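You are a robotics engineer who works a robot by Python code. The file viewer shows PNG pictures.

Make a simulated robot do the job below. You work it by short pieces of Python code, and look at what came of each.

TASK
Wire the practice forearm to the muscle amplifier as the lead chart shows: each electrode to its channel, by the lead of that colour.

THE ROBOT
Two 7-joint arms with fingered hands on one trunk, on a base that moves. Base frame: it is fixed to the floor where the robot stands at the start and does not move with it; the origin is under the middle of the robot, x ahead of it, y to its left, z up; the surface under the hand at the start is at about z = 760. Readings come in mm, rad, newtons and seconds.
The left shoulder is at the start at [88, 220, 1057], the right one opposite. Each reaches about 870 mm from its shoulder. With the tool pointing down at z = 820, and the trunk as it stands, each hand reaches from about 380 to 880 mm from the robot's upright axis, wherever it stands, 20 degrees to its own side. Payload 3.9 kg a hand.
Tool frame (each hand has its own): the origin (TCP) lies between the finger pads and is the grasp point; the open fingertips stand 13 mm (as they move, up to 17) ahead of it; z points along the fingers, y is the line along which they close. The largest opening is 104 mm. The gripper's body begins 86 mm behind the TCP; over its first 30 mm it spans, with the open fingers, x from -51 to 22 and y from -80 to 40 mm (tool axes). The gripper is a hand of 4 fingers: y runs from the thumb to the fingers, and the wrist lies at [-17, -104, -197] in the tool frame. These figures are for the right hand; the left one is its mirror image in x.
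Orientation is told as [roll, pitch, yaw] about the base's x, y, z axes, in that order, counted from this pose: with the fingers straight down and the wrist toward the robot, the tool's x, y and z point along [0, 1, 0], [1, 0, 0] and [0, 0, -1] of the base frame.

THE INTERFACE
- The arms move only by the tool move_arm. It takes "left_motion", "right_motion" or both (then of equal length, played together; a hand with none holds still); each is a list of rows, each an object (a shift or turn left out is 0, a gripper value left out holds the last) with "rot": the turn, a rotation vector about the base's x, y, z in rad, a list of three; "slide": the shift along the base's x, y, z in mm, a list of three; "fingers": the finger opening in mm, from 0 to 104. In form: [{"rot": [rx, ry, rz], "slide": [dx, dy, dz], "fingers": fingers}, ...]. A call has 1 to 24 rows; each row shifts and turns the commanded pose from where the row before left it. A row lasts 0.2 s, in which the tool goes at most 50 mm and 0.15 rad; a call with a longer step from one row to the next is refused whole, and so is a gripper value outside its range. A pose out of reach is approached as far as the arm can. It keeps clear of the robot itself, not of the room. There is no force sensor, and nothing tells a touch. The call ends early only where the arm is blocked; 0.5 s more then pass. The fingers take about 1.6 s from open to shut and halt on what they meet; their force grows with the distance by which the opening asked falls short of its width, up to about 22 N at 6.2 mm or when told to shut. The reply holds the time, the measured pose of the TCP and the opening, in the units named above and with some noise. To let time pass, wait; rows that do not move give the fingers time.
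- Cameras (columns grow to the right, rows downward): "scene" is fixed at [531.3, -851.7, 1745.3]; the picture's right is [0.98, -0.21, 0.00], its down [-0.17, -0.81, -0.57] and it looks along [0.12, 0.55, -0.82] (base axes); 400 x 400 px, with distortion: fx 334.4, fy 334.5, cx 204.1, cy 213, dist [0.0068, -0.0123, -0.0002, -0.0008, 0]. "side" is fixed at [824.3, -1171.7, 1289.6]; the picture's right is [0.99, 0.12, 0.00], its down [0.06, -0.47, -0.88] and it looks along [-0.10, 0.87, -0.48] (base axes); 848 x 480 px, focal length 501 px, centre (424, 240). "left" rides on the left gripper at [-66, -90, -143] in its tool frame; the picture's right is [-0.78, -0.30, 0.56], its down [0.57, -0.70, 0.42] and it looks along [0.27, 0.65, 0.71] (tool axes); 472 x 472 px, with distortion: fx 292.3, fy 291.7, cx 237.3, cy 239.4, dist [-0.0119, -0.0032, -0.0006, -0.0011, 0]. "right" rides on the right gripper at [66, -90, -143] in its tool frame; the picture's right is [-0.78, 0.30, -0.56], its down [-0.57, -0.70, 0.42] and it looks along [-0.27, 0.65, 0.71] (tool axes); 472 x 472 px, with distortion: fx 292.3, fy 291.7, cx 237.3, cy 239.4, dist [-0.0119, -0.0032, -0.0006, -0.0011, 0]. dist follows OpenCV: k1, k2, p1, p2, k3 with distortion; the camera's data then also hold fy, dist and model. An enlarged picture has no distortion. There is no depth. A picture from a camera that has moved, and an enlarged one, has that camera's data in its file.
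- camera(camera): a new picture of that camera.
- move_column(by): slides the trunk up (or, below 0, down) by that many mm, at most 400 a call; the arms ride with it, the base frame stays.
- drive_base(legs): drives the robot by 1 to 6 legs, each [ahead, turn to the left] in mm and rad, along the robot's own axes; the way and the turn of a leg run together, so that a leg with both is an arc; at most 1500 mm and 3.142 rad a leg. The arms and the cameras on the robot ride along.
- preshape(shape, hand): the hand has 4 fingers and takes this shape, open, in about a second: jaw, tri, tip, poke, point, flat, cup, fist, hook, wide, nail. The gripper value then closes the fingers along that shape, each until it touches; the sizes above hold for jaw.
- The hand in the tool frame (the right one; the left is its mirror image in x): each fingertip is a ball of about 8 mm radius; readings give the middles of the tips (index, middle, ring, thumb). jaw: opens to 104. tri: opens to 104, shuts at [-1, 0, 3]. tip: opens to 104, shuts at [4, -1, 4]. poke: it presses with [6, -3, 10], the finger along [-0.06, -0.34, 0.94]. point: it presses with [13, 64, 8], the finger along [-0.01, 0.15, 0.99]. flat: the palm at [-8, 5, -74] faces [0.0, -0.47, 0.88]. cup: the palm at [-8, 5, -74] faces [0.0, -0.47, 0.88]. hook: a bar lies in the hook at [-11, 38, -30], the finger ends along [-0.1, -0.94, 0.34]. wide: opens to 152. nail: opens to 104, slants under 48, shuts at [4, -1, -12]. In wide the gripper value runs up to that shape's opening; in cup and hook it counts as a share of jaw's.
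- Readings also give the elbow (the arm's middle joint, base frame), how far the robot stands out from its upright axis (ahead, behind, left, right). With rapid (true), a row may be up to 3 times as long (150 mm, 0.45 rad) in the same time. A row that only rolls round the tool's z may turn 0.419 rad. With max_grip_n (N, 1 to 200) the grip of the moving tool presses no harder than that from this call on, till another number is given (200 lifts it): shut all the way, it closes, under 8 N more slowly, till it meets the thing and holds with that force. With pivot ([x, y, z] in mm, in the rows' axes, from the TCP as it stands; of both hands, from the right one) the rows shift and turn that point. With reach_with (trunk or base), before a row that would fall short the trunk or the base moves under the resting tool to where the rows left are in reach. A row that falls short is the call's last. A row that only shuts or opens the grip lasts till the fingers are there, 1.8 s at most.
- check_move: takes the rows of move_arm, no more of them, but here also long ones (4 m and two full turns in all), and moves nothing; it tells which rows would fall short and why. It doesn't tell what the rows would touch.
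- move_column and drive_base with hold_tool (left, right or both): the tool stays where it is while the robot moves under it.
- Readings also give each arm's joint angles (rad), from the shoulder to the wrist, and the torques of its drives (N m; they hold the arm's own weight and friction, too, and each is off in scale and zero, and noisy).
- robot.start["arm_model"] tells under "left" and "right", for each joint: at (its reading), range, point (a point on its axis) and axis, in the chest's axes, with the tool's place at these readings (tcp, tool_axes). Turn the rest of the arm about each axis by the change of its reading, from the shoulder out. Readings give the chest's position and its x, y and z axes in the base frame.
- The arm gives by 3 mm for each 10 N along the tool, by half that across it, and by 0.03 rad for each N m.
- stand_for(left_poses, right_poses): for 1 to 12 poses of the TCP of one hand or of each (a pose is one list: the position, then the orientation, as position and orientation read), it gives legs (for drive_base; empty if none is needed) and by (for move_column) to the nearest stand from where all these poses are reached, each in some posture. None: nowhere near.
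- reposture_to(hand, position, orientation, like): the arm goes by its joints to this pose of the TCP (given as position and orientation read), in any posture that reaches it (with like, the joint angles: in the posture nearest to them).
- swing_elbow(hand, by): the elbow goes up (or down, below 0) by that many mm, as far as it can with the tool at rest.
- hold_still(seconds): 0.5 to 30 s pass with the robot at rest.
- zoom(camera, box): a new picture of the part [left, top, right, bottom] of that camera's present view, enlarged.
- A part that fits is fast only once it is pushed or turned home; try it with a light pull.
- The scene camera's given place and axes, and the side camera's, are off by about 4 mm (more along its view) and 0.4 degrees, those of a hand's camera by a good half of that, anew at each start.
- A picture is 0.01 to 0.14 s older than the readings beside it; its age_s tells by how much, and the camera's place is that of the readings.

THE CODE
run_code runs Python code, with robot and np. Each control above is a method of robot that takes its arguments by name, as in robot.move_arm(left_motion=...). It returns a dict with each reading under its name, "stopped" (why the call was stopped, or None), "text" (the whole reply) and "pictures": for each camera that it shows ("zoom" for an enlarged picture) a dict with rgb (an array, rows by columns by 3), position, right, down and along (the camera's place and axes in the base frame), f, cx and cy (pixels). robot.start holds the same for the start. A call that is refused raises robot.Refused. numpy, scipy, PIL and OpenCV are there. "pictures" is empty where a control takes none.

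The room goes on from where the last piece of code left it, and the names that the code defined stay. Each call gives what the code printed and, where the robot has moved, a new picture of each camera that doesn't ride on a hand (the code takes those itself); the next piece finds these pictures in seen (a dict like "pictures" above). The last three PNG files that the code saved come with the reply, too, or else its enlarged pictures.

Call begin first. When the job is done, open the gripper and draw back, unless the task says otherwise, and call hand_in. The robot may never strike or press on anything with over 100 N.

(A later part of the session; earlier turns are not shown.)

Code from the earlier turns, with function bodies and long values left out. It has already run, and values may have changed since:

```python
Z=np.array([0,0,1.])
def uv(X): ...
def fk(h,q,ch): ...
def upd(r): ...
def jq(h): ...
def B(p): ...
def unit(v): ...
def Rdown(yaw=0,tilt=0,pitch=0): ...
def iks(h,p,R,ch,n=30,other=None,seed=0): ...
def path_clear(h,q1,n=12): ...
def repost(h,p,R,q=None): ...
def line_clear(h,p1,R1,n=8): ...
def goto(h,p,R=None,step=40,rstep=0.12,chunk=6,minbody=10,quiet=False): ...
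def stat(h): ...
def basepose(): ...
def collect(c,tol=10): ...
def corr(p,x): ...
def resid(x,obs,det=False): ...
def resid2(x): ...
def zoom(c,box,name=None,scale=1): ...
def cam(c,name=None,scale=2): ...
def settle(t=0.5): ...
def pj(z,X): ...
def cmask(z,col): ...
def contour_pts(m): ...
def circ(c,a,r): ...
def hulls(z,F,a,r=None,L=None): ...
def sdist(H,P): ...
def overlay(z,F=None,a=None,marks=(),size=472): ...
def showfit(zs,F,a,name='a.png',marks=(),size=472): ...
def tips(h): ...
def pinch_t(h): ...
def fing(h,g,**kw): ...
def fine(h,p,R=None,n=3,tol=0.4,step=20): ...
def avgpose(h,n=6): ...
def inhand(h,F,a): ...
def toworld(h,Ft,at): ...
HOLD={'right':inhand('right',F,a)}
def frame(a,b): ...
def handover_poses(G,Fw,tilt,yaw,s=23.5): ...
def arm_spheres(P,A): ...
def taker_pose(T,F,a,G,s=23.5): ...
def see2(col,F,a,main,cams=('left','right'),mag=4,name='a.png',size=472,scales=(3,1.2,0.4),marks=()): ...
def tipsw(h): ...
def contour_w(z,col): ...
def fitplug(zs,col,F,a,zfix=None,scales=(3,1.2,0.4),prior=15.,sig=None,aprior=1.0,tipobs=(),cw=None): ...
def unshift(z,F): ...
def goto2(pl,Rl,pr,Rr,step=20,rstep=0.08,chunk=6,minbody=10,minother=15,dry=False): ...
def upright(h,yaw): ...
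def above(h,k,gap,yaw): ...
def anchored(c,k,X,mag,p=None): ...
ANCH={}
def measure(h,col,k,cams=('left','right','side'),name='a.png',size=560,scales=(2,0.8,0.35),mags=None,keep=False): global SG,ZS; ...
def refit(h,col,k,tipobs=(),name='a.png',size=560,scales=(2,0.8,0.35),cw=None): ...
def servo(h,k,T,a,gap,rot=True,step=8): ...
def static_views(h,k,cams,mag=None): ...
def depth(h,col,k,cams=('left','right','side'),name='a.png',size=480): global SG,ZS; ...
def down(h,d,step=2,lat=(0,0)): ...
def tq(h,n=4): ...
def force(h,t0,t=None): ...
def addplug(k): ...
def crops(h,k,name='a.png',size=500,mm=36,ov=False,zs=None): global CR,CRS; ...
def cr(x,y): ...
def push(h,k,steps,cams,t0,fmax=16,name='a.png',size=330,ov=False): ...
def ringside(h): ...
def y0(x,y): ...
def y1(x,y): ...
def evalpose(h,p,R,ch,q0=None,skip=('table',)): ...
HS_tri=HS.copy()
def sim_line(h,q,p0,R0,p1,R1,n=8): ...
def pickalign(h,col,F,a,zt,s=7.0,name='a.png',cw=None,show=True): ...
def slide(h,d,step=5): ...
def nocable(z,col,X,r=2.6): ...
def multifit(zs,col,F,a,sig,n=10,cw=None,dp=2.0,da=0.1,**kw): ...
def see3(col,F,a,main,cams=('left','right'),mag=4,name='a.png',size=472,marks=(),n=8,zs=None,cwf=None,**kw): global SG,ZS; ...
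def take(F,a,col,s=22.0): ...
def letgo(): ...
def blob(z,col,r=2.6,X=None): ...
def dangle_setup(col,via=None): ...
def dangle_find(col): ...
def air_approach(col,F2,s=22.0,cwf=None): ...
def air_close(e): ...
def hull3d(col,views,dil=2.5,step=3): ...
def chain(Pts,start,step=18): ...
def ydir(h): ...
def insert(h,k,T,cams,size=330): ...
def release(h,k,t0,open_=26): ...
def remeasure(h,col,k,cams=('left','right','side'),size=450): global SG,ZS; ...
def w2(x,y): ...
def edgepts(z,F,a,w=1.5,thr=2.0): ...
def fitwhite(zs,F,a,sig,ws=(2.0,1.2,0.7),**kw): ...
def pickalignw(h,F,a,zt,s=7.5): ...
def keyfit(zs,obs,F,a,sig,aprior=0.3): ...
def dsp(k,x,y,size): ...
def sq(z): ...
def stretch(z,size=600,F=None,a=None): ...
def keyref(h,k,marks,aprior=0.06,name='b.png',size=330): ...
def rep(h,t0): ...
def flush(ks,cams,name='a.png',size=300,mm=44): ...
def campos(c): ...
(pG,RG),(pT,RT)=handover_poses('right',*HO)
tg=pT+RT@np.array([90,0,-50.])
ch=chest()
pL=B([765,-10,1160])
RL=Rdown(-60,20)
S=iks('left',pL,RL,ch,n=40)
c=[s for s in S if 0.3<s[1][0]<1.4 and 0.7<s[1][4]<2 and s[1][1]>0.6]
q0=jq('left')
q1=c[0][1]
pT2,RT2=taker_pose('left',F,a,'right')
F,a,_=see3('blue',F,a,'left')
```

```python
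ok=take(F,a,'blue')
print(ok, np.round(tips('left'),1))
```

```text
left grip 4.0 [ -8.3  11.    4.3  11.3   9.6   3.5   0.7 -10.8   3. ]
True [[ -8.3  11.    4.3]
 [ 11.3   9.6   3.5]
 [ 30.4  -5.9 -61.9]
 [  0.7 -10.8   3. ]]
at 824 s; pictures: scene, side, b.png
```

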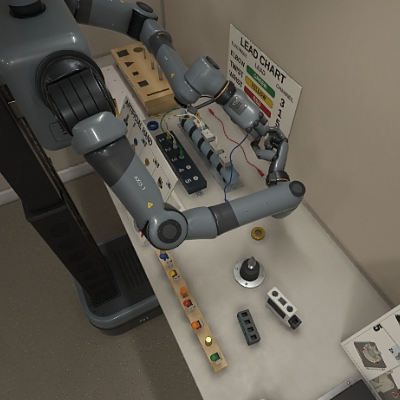

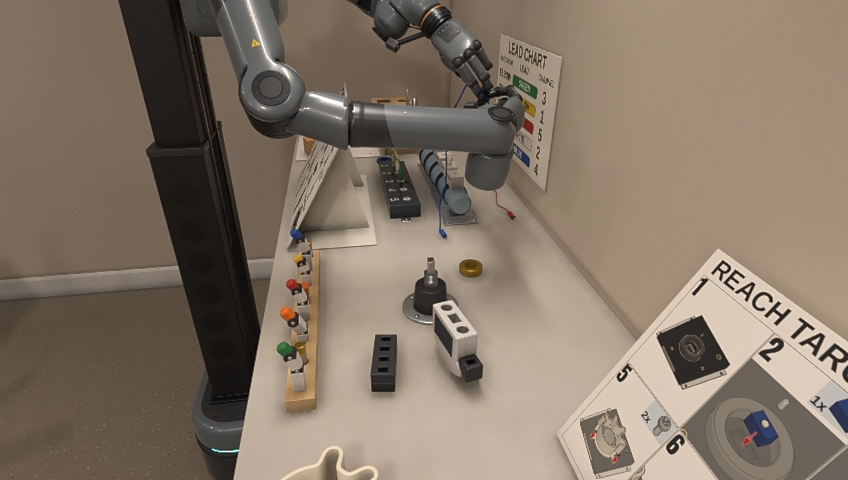

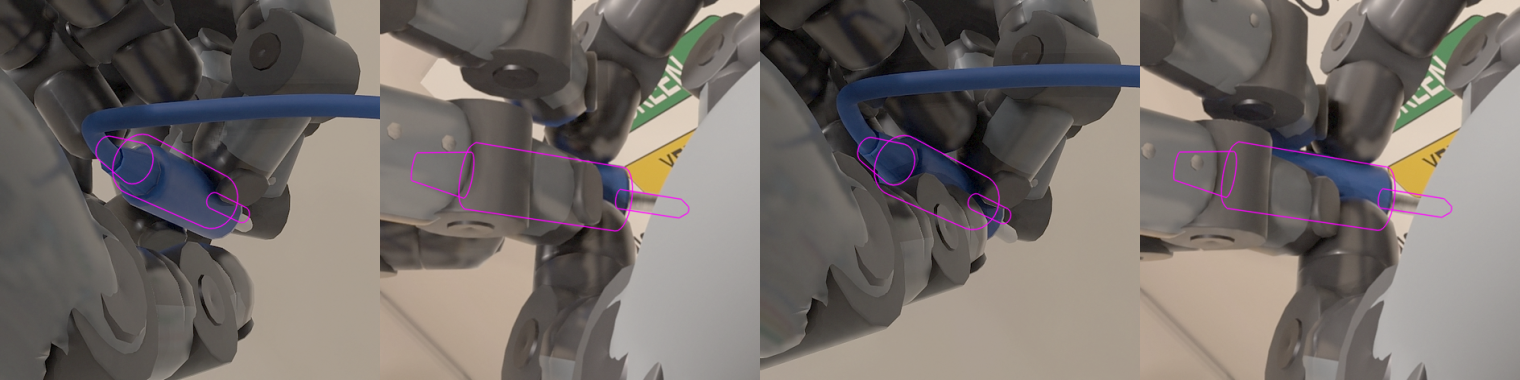

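```python
letgo()
fing('left',0,max_grip_n=14)
HOLD['left']=(np.array([2,-2,26.]),unit(np.array([0.02,-0.08,1])))
F,a=toworld('left',*HOLD['left'])
F,a,_=see3('blue',F,a,'left')
print(inhand('left',F,a), np.round(tips('left'),1)); stat('right'); stat('left')
```

```text
left grip 4.2 [ -8.3  11.    4.3  11.3   9.6   3.5   0.7 -10.8   3. ]
fit [ 760.05 -375.35 1061.71] [ 0.59  0.49 -0.64] [28, 196] [[0.0, -0.0], [-0.5, -0.2]]
(array([  6.48, -14.  ,  25.03]), array([ 0.16, -0.46,  0.87])) [[ -8.3  11.    4.3]
 [ 11.3   9.6   3.5]
 [ 29.3  -5.2 -63.1]
 [  0.3  -9.2   2.9]]
right uvz [ 786.11 -428.33 1033.7 ] z [-0.23  0.97  0.08] y [0.94 0.2  0.27] q [ 0.34  0.6  -0.02  0.93  2.44 -1.47 -0.42] grip 34.8 {'body': ('spindle', 70), 'fing': ('wall', 85), 'other': 107}
left uvz [ 741.65 -390.31 1079.1 ] z [ 0.59  0.01 -0.81] y [ 0.11 -0.99  0.07] q [ 1.08  0.35 -1.38  1.82  0.29 -0.97  0.28] grip 2.8 {'body': ('sign', 123), 'fing': ('wall', 174), 'other': 125}
at 830 s; pictures: scene, side, a.png
```

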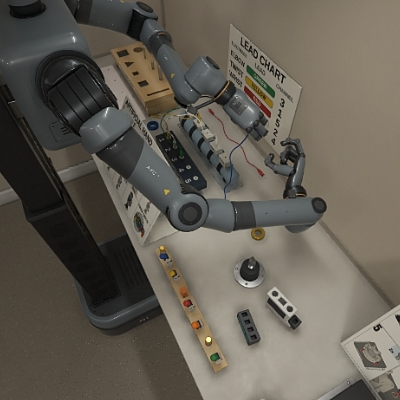

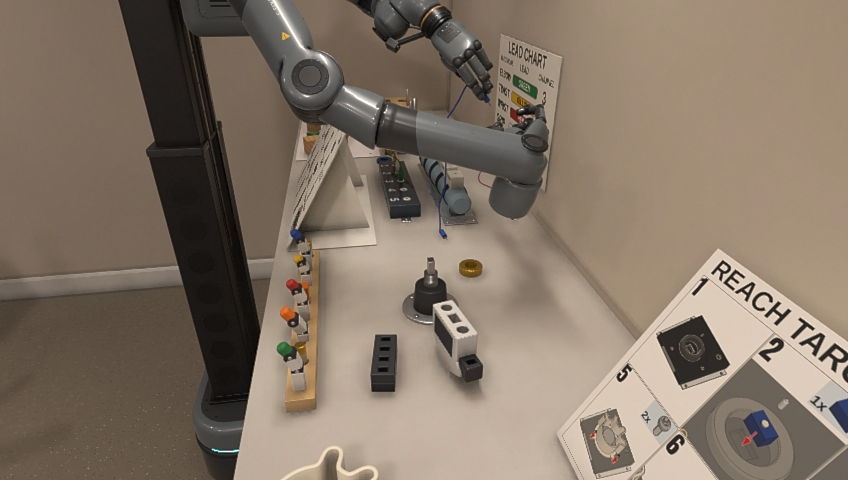

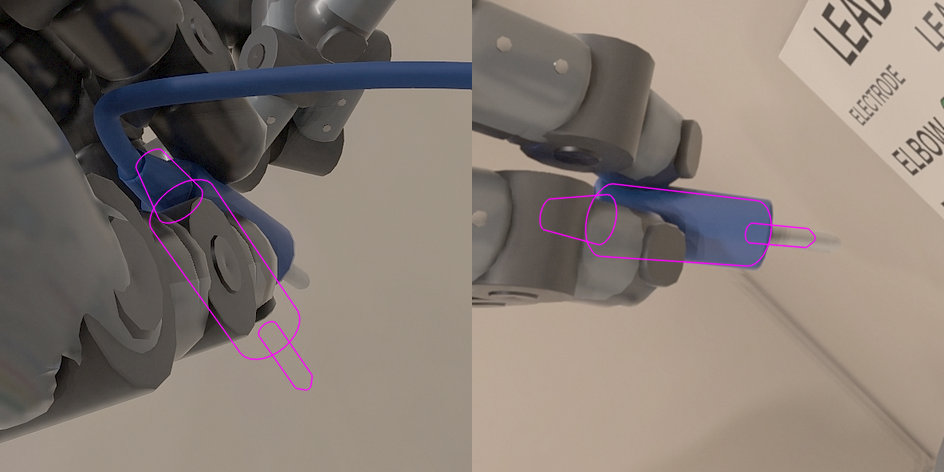

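```python
HS=HS_tri
dangle_setup('blue',via=[745,-400,1130])
F2,a2,zs=dangle_find('blue')
print(uv(F2),uv(a2)); stat('left'); stat('right')
```

```text
right uvz [ 750.11 -497.42  879.2 ] z [-0.07  0.25 -0.97] y [ 0.97  0.26 -0.  ] q [-0.    0.95 -0.39  1.75  1.09 -0.7   0.08] grip 32.9 {'body': ('spindle', 128), 'fing': ('ring', 94), 'other': 178}
blob [ 745.4  -396.64  873.34] [0.08, 0.08]
fit [ 748.39 -393.8   852.08] [ 0.03  0.02 -1.  ] [289, 59] [[0.0, -0.0], [4.9, -2.6]]
[ 748.39 -393.8   852.08] [ 0.03  0.02 -1.  ]
left uvz [ 781.33 -389.97 1214.7 ] z [ 0.23  0.13 -0.97] y [ 0.5  -0.87  0.  ] q [ 1.31  0.21 -0.99  1.62  0.79 -1.39  0.39] grip 3.7 {'body': ('wall', 127), 'fing': ('wall', 109), 'other': 225}
right uvz [ 749.78 -497.85  879.1 ] z [-0.07  0.25 -0.97] y [ 0.96  0.26 -0.  ] q [-0.    0.95 -0.39  1.75  1.09 -0.7   0.07] grip 32.9 {'body': ('spindle', 128), 'fing': ('ring', 94), 'other': 178}
at 849 s; pictures: scene, side, a.png
```

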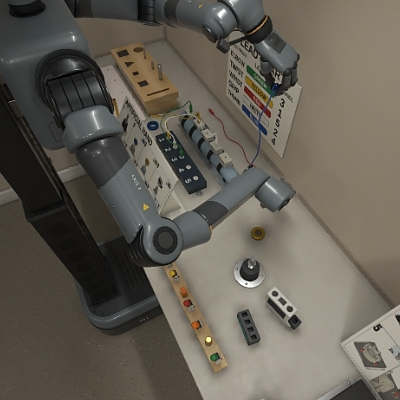

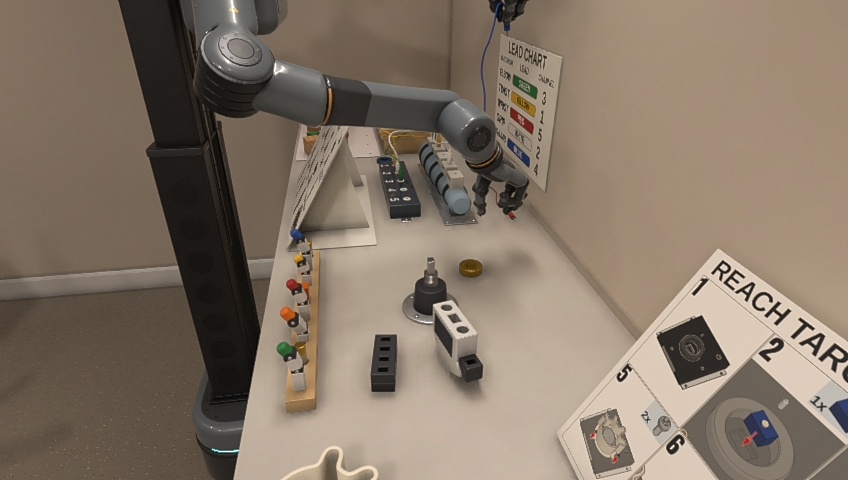

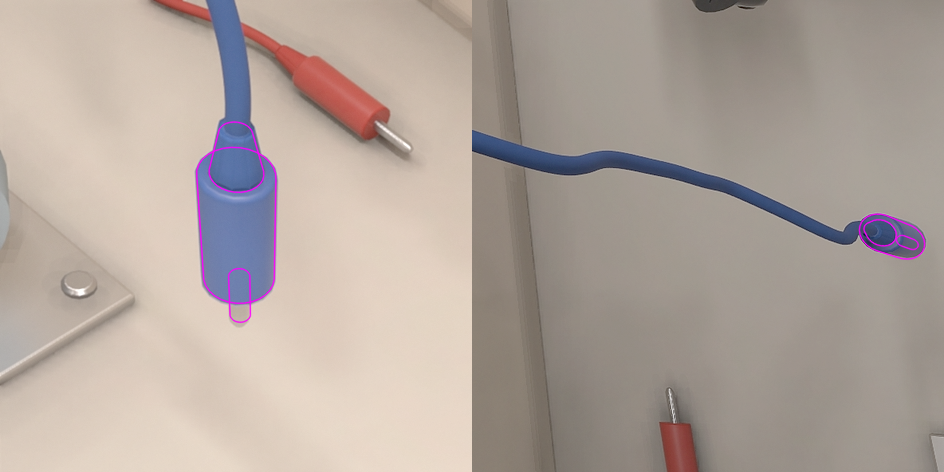

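```python
F2,a2,e=air_approach('blue',F2,s=18.5)
print(uv(F2),uv(a2),e, inhand('right',F2,a2))
```

```text
fit [ 749.07 -395.55  852.48] [ 0.02  0.01 -1.  ] [145, 175] [[0.0, 0.0], [-1.0, -3.3]]
err [-1.52  2.25 -1.18]
[ 749.07 -395.55  852.48] [ 0.02  0.01 -1.  ] [-1.52  2.25 -1.18] (array([-6.47,  3.31, 20.48]), array([-0.21,  0.03,  0.98]))
at 854 s; pictures: scene, side, b.png
```

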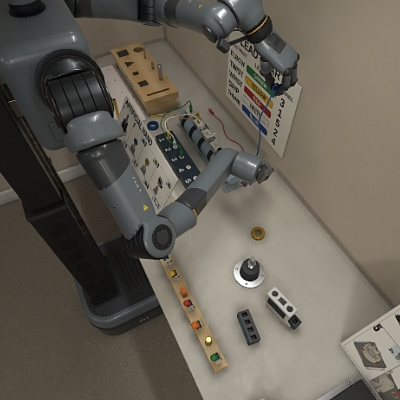

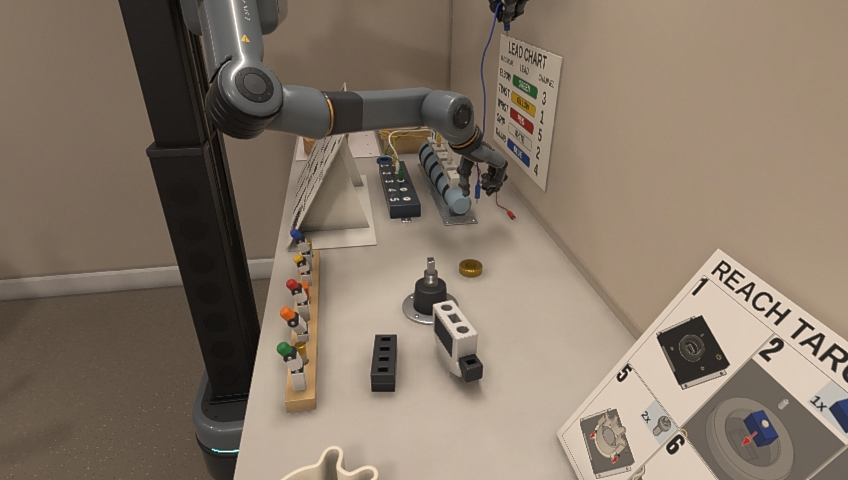

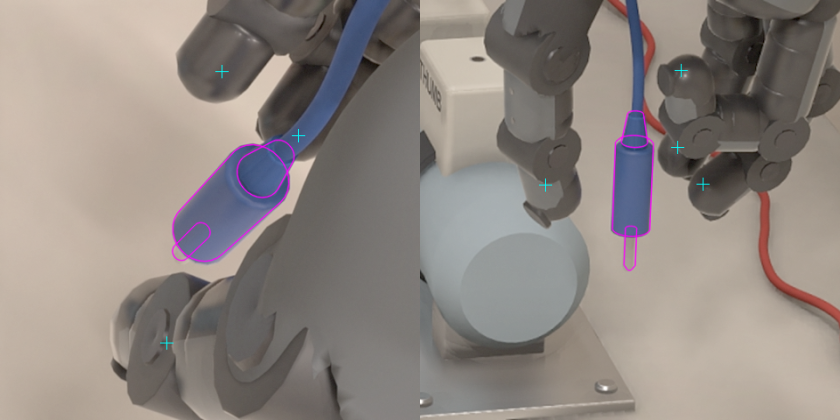

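```python
air_close(e)
print(np.round(tips('right'),1))
HOLD['right']=(np.array([-3,0,20.5]),unit(np.array([-0.12,-0.08,1])))
F,a=toworld('right',*HOLD['right'])
F,a,_=see3('blue',F,a,'right',cams=('right','side'),mag=5)
print(inhand('right',F,a))
```

```text
1.9 [  6.9   6.3   4.7 -11.3   7.9   4.   -0.1 -11.8   2.7]
[[  6.9   6.3   4.7]
 [-11.3   7.9   4. ]
 [-29.9  -3.7 -63.8]
 [ -0.1 -11.8   2.7]]
fit [ 747.81 -393.85  857.56] [-0.13  0.1  -0.99] [103, 169] [[-0.0, -0.0], [0.1, 0.8]]
(array([-0.95, -1.49, 19.63]), array([-0.09, -0.09,  0.99]))
at 858 s; pictures: scene, side, a.png
```

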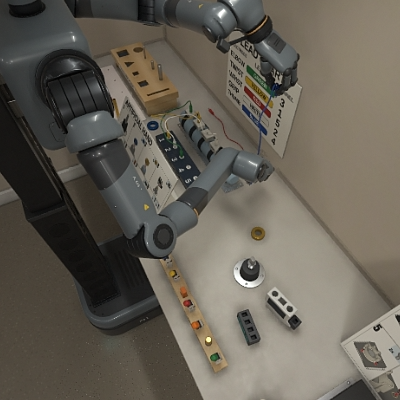

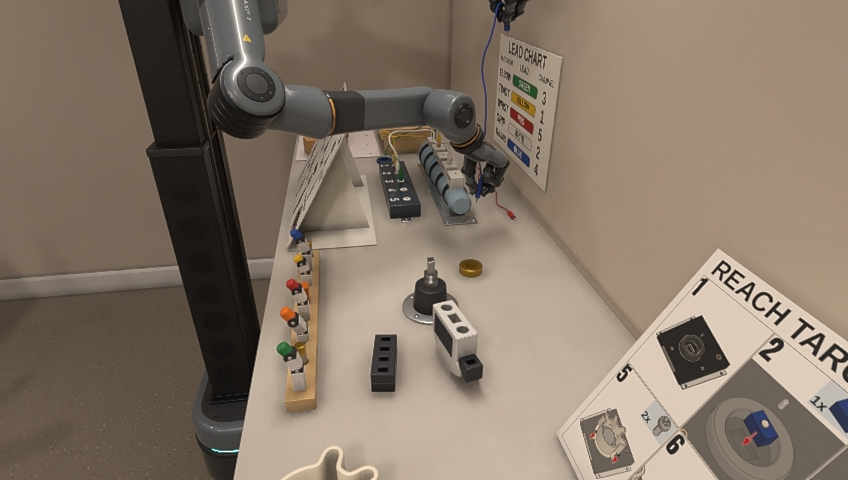

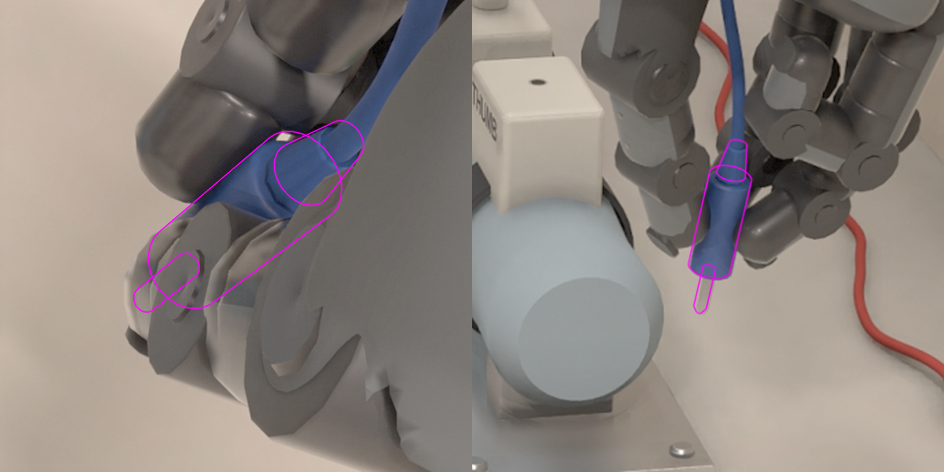

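```python
HOLD['right']=(np.array([-1.5,-1,20.]),unit(np.array([-0.10,-0.09,1])))
print(goto2(B([755,-290,1130]),Rdown(-55,5),B([720,-460,940]),Rdown(30,15)))
pl,Rl=above('left','THUMB',22,-50)
print(uv(pl))
print(goto2(pl+Z*110,Rl,B([660,-455,950]),Rdown(55,15)))
upd(robot.swing_elbow(hand='right',by=60))
stat('left'); stat('right')
Rw=upright('right',62)
print(goto2(pl,Rl,B([640,-440,935]),Rw,dry=True))
cam('right','r.png')
```

```text
True
[ 730.   -253.79  920.8 ]
True
left uvz [ 731.06 -254.36 1032.4 ] z [ 0.04 -0.08 -1.  ] y [ 0.64 -0.77  0.08] q [ 0.66  0.59 -1.02  2.04  0.56 -1.09  0.51] grip 3.1 {'body': ('sign', 101), 'fing': ('pGRIP', 104), 'other': 192}
right uvz [ 660.38 -455.73  950.8 ] z [-0.21  0.15 -0.97] y [0.58 0.82 0.  ] q [ 0.11  1.39 -0.53  2.01  1.83 -0.81 -0.61] grip 2.2 {'body': ('sign', 141), 'fing': ('spindle', 154), 'other': 163}
{'ok': True, 'mg': 0.39, 'body': ('sign', 42), 'fing': ('pGRIP', 28), 'other': 155}
at 864 s; pictures: scene, side, r.png
```

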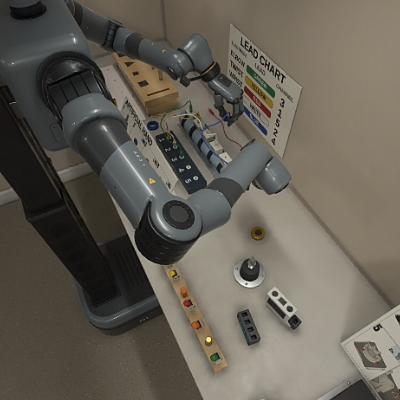

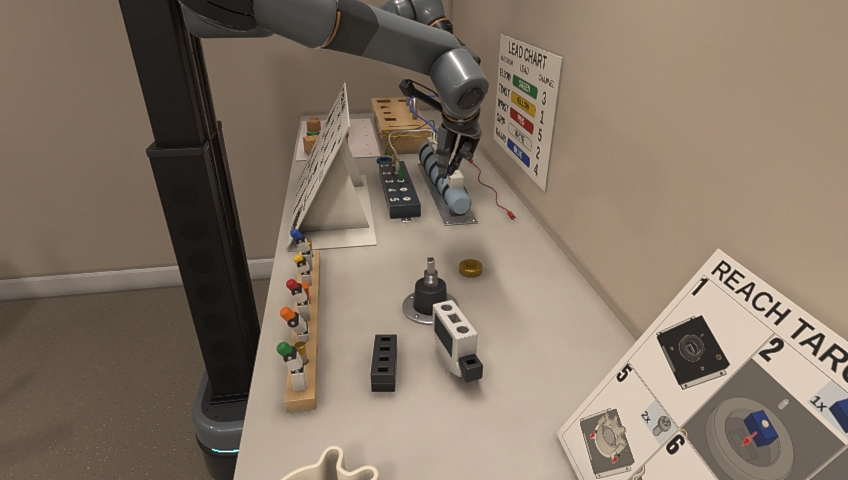

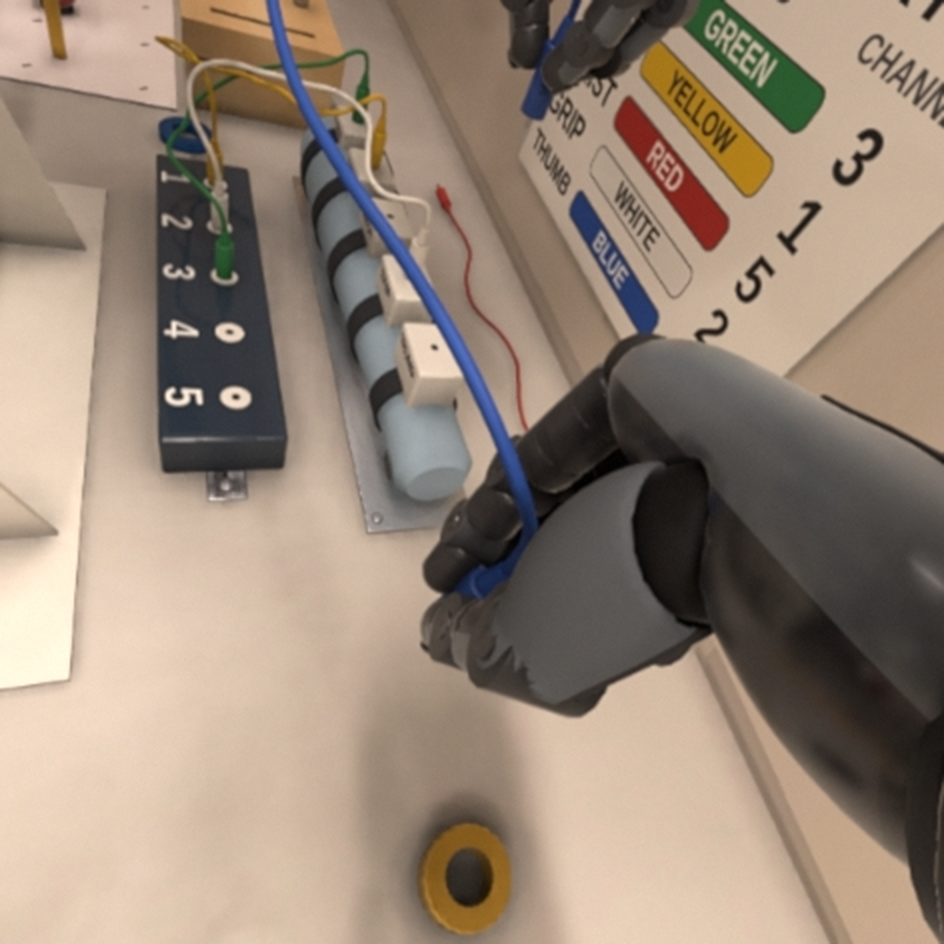

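```python
upd(robot.swing_elbow(hand='left',by=50))
stat('left')
print(goto2(pl+Z*6,Rl,B([608,-440,935]),Rw,dry=True))
print(goto2(pl+Z*6,Rl,B([608,-440,935]),Rw,step=15))
fing('left',0,max_grip_n=22)
stat('left'); stat('right')
ANCH.clear()
T,a=measure('left','blue','THUMB')
```

```text
left uvz [ 730.57 -253.9  1032.7 ] z [ 0.04 -0.08 -1.  ] y [ 0.64 -0.77  0.08] q [ 0.83  0.72 -1.2   2.05  0.59 -0.96  0.69] grip 3.3 {'body': ('sign', 143), 'fing': ('pGRIP', 101), 'other': 193}
{'ok': True, 'mg': 0.3, 'body': ('pGRIP', 72), 'fing': ('pGRIP', 30), 'other': 160}
True
left uvz [ 728.58 -253.95  927.4 ] z [ 0.03 -0.07 -1.  ] y [ 0.65 -0.76  0.07] q [ 0.69  0.61 -1.28  1.82  0.42 -0.79  0.66] grip 3.2 {'body': ('pGRIP', 72), 'fing': ('pGRIP', 30), 'other': 174}
right uvz [ 607.56 -440.39  935.4 ] z [-0.04  0.12 -0.99] y [0.47 0.88 0.09] q [-0.14  1.5  -0.48  2.21  1.76 -0.55 -0.8 ] grip 1.6 {'body': ('sign', 92), 'fing': ('sign', 110), 'other': 172}
[('left', [0.6, 0.8]), ('right', False), ('side', [0.2, 0.1])]
tip-hole [ 1.57 -1.53 29.81] axis [-0.01  0.   -1.  ] inl [85, 96, 140] off [[0.1, -0.0], [-0.6, -0.4], [0.0, -0.1]] inhand [ 3.52  1.31 25.  ] [ 0.02 -0.08  1.  ]
at 868 s; pictures: scene, side, a.png
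```

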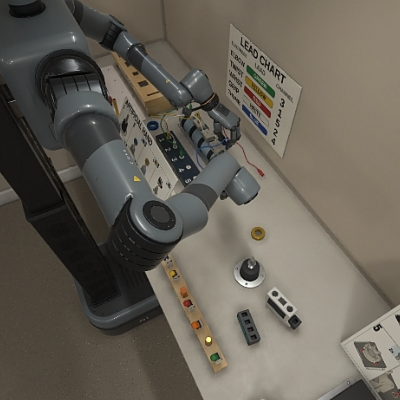

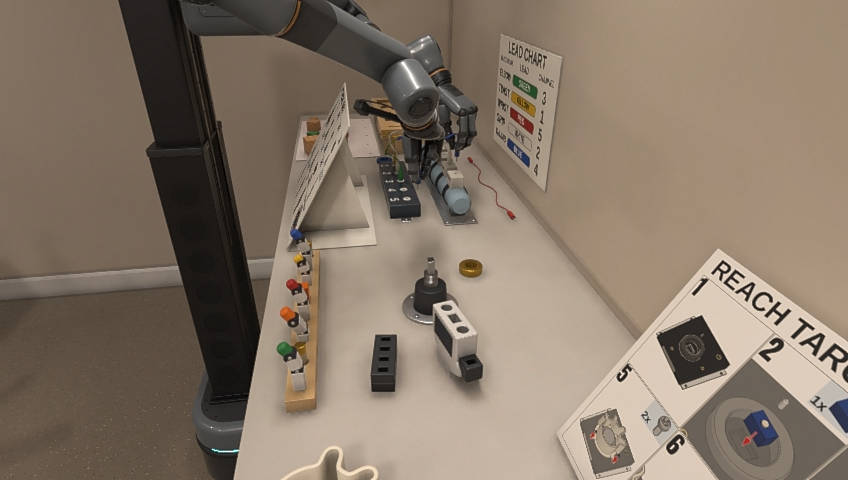

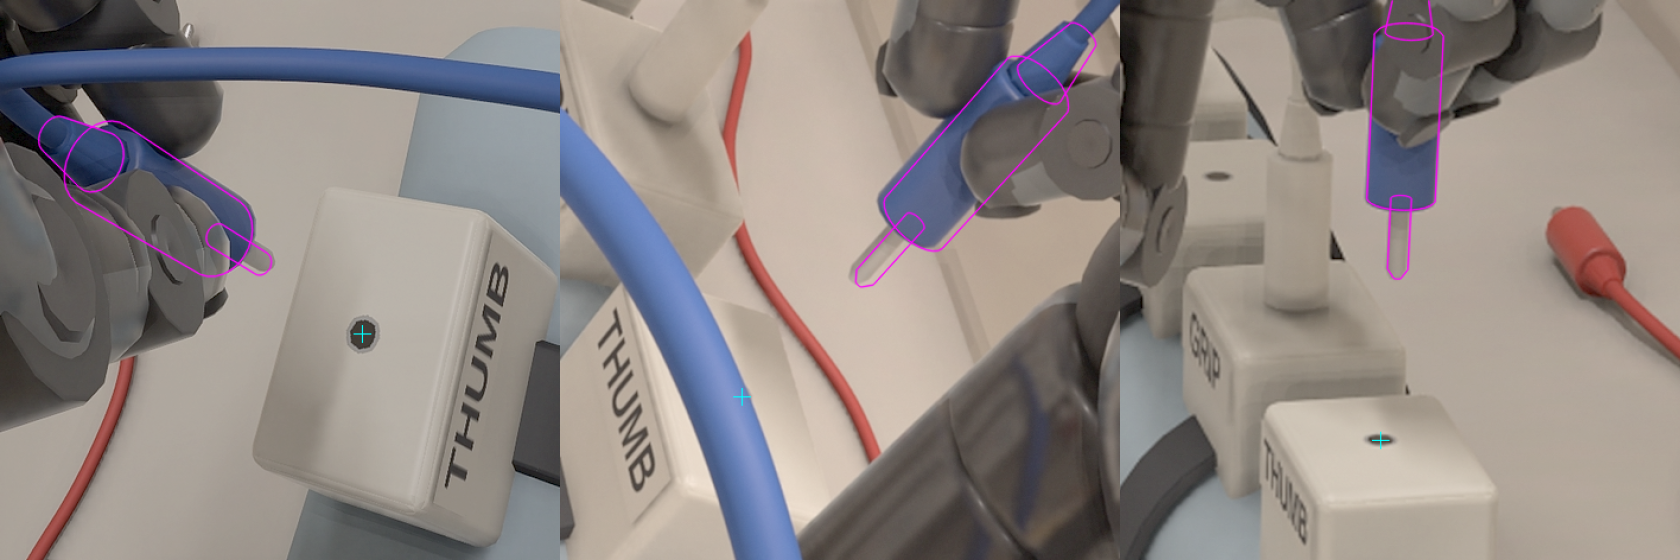

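```python
servo('left','THUMB',T,a,7,True)
T,a=measure('left','blue','THUMB')
```

```text
cmd [ -1.99   1.61 -22.86] read [ -2.73   1.73 -22.9 ]
[('left', [0.2, 1.3]), ('right', [-0.6, -1.0]), ('side', [0.2, 0.0])]
tip-hole [-0.77 -0.62  6.98] axis [-0.01 -0.   -1.  ] inl [122, 62, 125] off [[0.1, 0.0], [0.0, 0.1], [-0.0, -0.1]] inhand [ 3.27  1.94 25.01] [ 0.01 -0.09  1.  ]
at 869 s; pictures: scene, side, a.png
```

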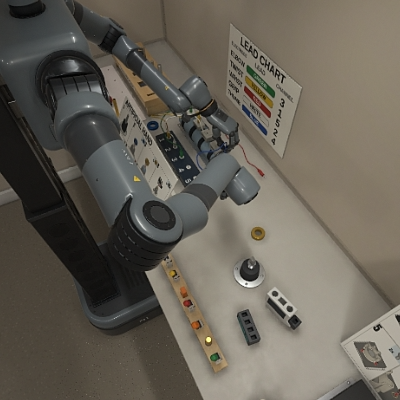

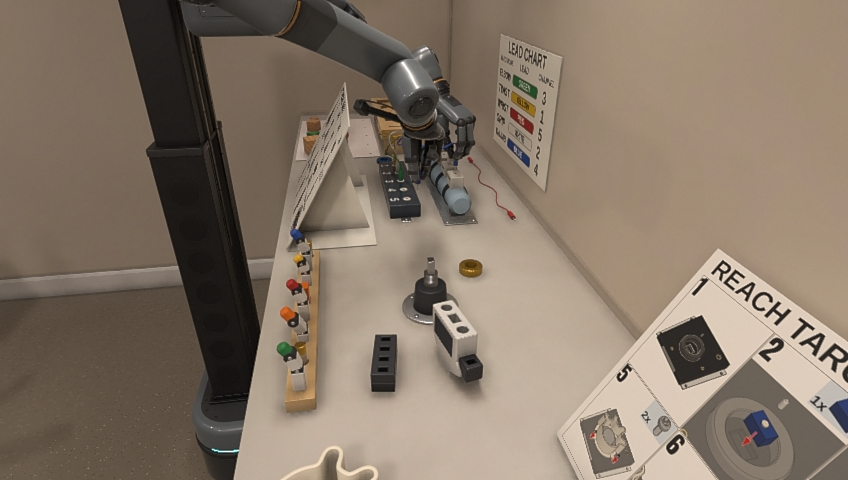

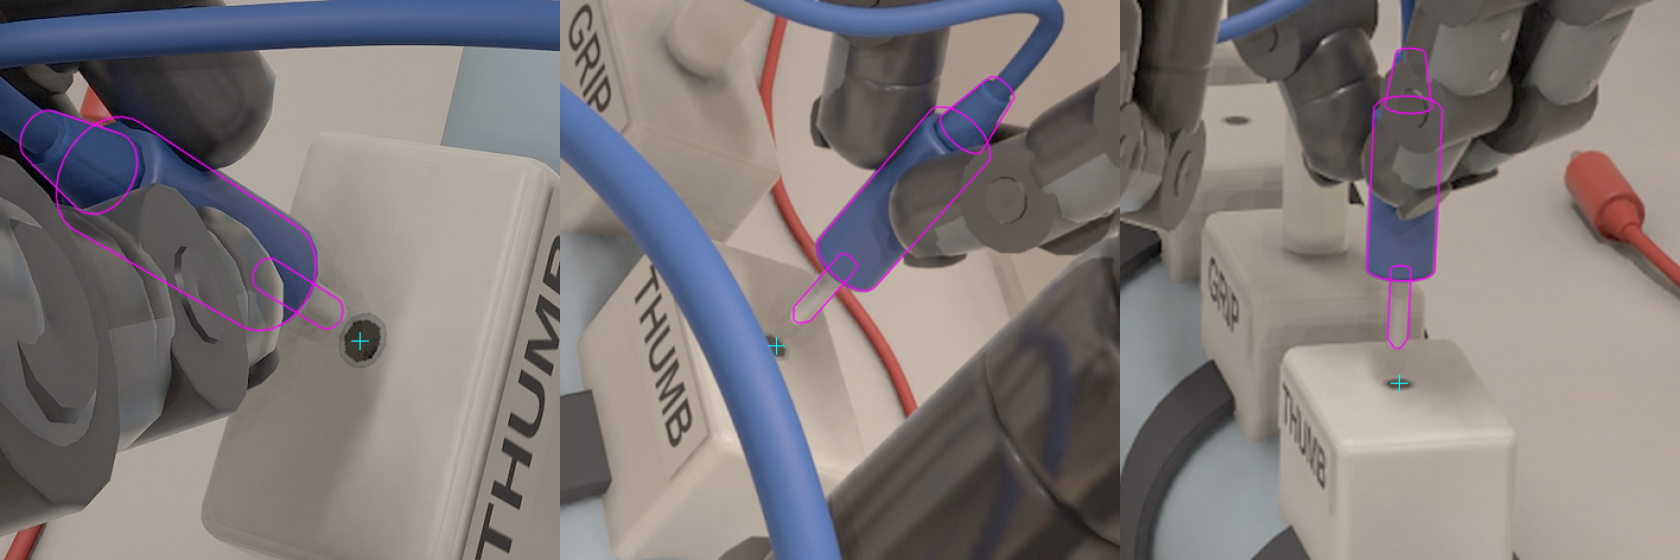

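```python
servo('left','THUMB',T,a,5,False)
T,a=measure('left','blue','THUMB')
```

```text
cmd [ 0.77  0.62 -1.98] read [ 0.8   1.33 -2.  ]
[('left', [0.6, 1.4]), ('right', [-0.1, -0.9]), ('side', False)]
tip-hole [-0.13  0.33  4.47] axis [-0.01 -0.   -1.  ] inl [131, 63, 135] off [[-0.1, -0.1], [-0.1, -0.0], [0.3, -0.3]] inhand [ 2.85  2.08 25.55] [ 0.01 -0.09  1.  ]
at 870 s; pictures: scene, side, a.png
```

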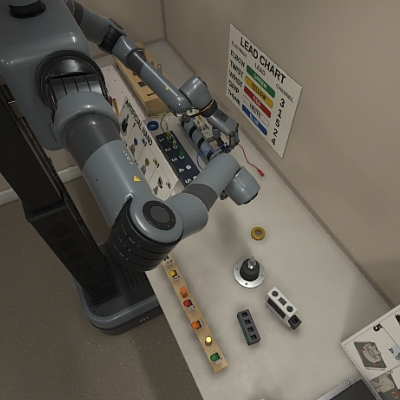

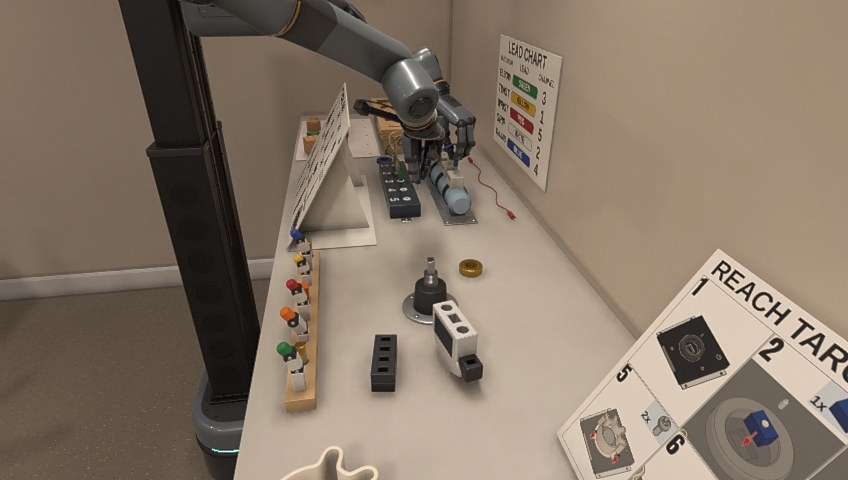

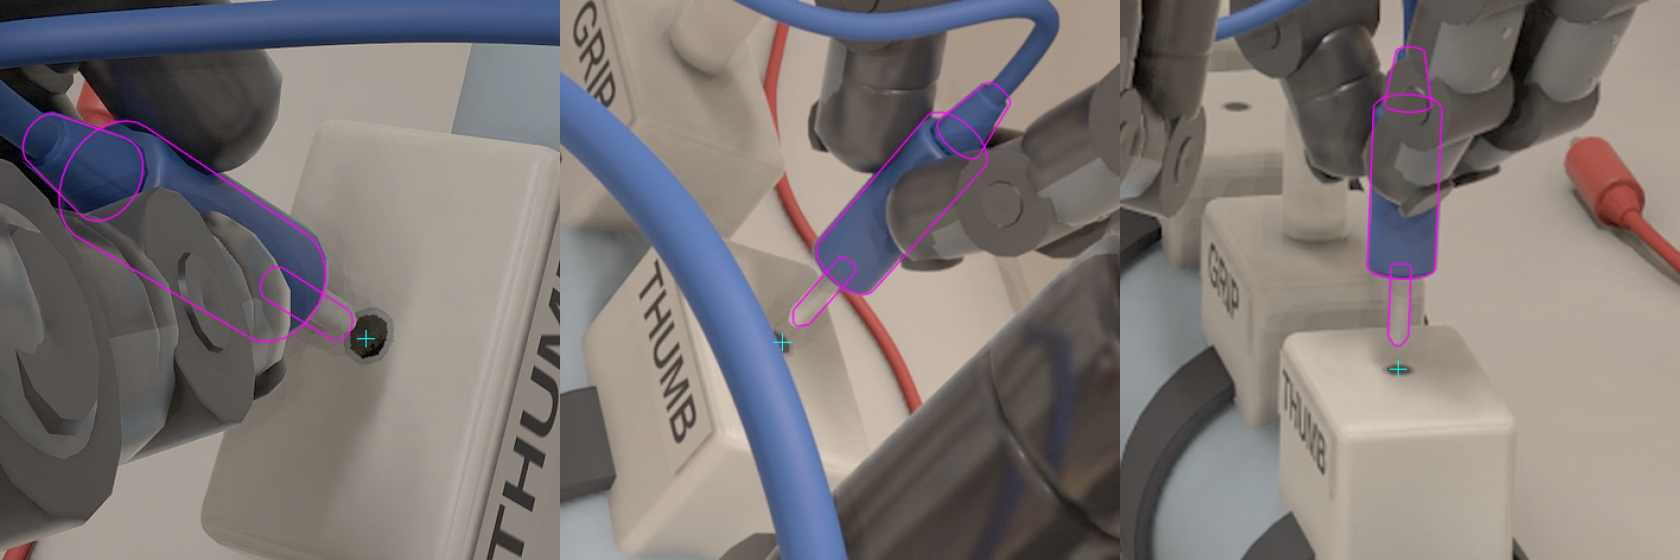

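```python
t0,dep=insert('left','THUMB',T,('right','side'))
stat('left')
```

```text
cmd depth 3.0 z 895.6 F [ 1.4   0.02 -0.08] grip 2.7
cmd depth 6.0 z 893.2 F [ 1.08 -0.18  1.84] grip 2.4
cmd depth 13.0 z 887.2 F [ 0.38 -0.03  4.42] grip 2.4
cmd depth 17.0 z 886.5 F [1.06 0.29 8.58] grip 2.4
cmd depth 20.0 z 882.1 F [ 1.03 -0.94  7.45] grip 2.4
cmd depth 22.0 z 881.8 F [-0.34  1.51 13.28] grip 2.8
left uvz [ 727.68 -250.25  881.8 ] z [ 0.04 -0.08 -1.  ] y [ 0.64 -0.76  0.09] q [ 0.64  0.57 -1.32  1.71  0.34 -0.68  0.67] grip 2.8 {'body': ('pGRIP', 29), 'fing': ('elec', 8), 'other': 172}
at 880 s; pictures: scene, side, a.png
```

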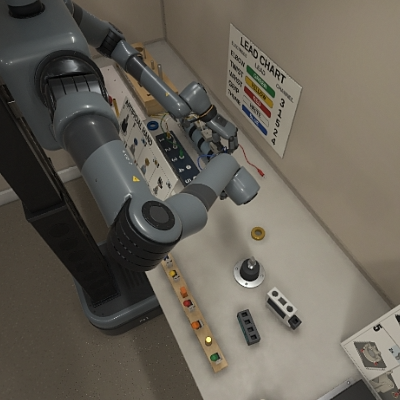

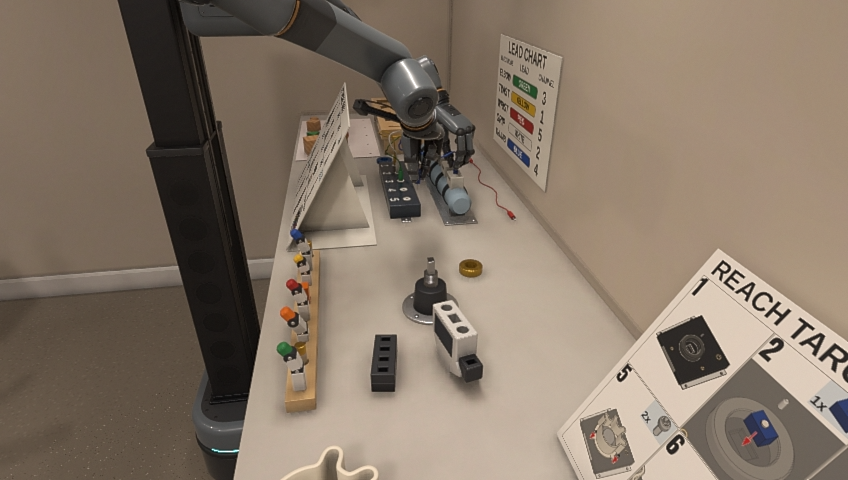

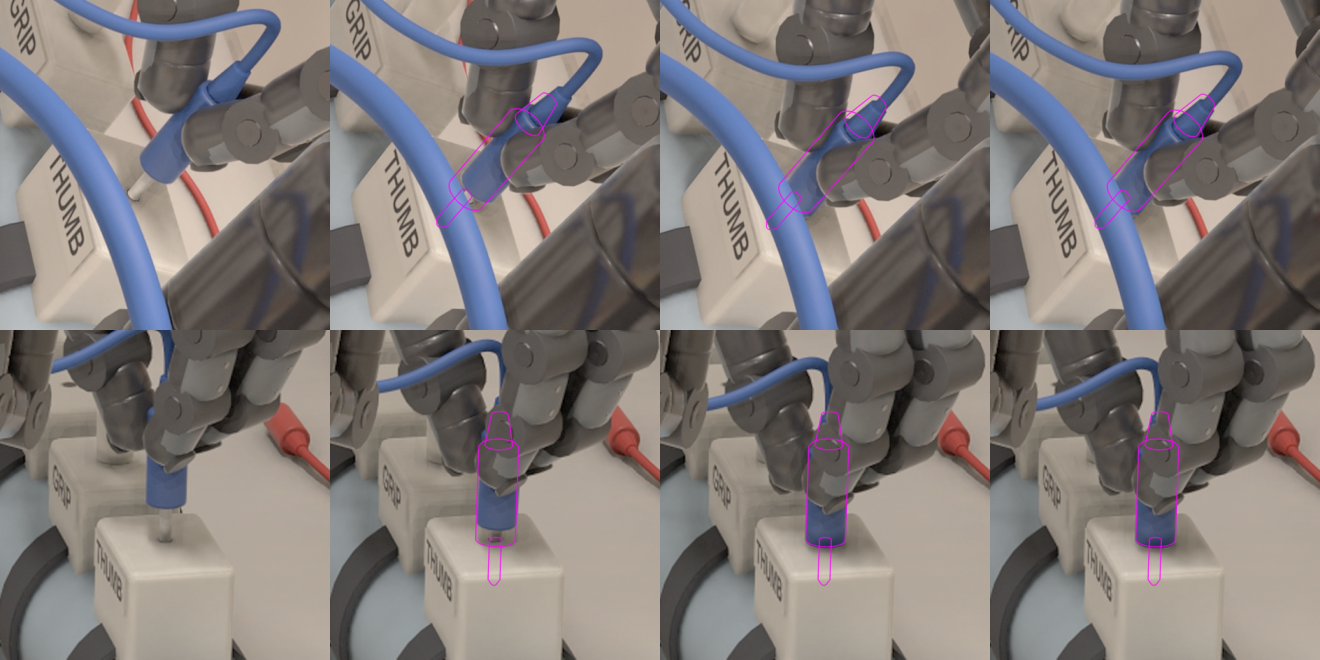

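```python
release('left','THUMB',t0)
t1=tq('left')
print(uv(ringside('left')))
slide('left',ringside('left')*14+Z*25); rep('left',t1)
slide('left',ringside('left')*20+Z*75); rep('left',t1)
addplug('THUMB')
stat('left')
flush(['THUMB','GRIP'],['side','right','left'],size=300)
cam('right','r.png'); cam('left','l.png')
```

```text
unloaded [-1.49  0.78 -0.47] pull [-1.39  1.27 -1.14] z 884.8
[ 0.76  0.64 -0.  ]
[ 739.1 -241.8  908. ] [-0.1 -0.6 -0.7] [[-9.3, 20.8, 4.1], [11.0, 21.4, 3.9], [-0.2, -21.8, 3.1]]
[ 754.1 -230.2  983.4] [-1.6 -0.5  0.1] [[-9.3, 20.8, 4.1], [11.0, 21.4, 3.9], [-0.2, -21.8, 3.1]]
left uvz [ 754.11 -230.23  983.4 ] z [ 0.04 -0.07 -1.  ] y [ 0.64 -0.76  0.08] q [ 0.8   0.73 -1.24  1.93  0.58 -0.82  0.64] grip 26.4 {'body': ('pTHUMB', 122), 'fing': ('pGRIP', 47), 'other': 221}
at 894 s; pictures: scene, side, a.png, r.png, l.png
```

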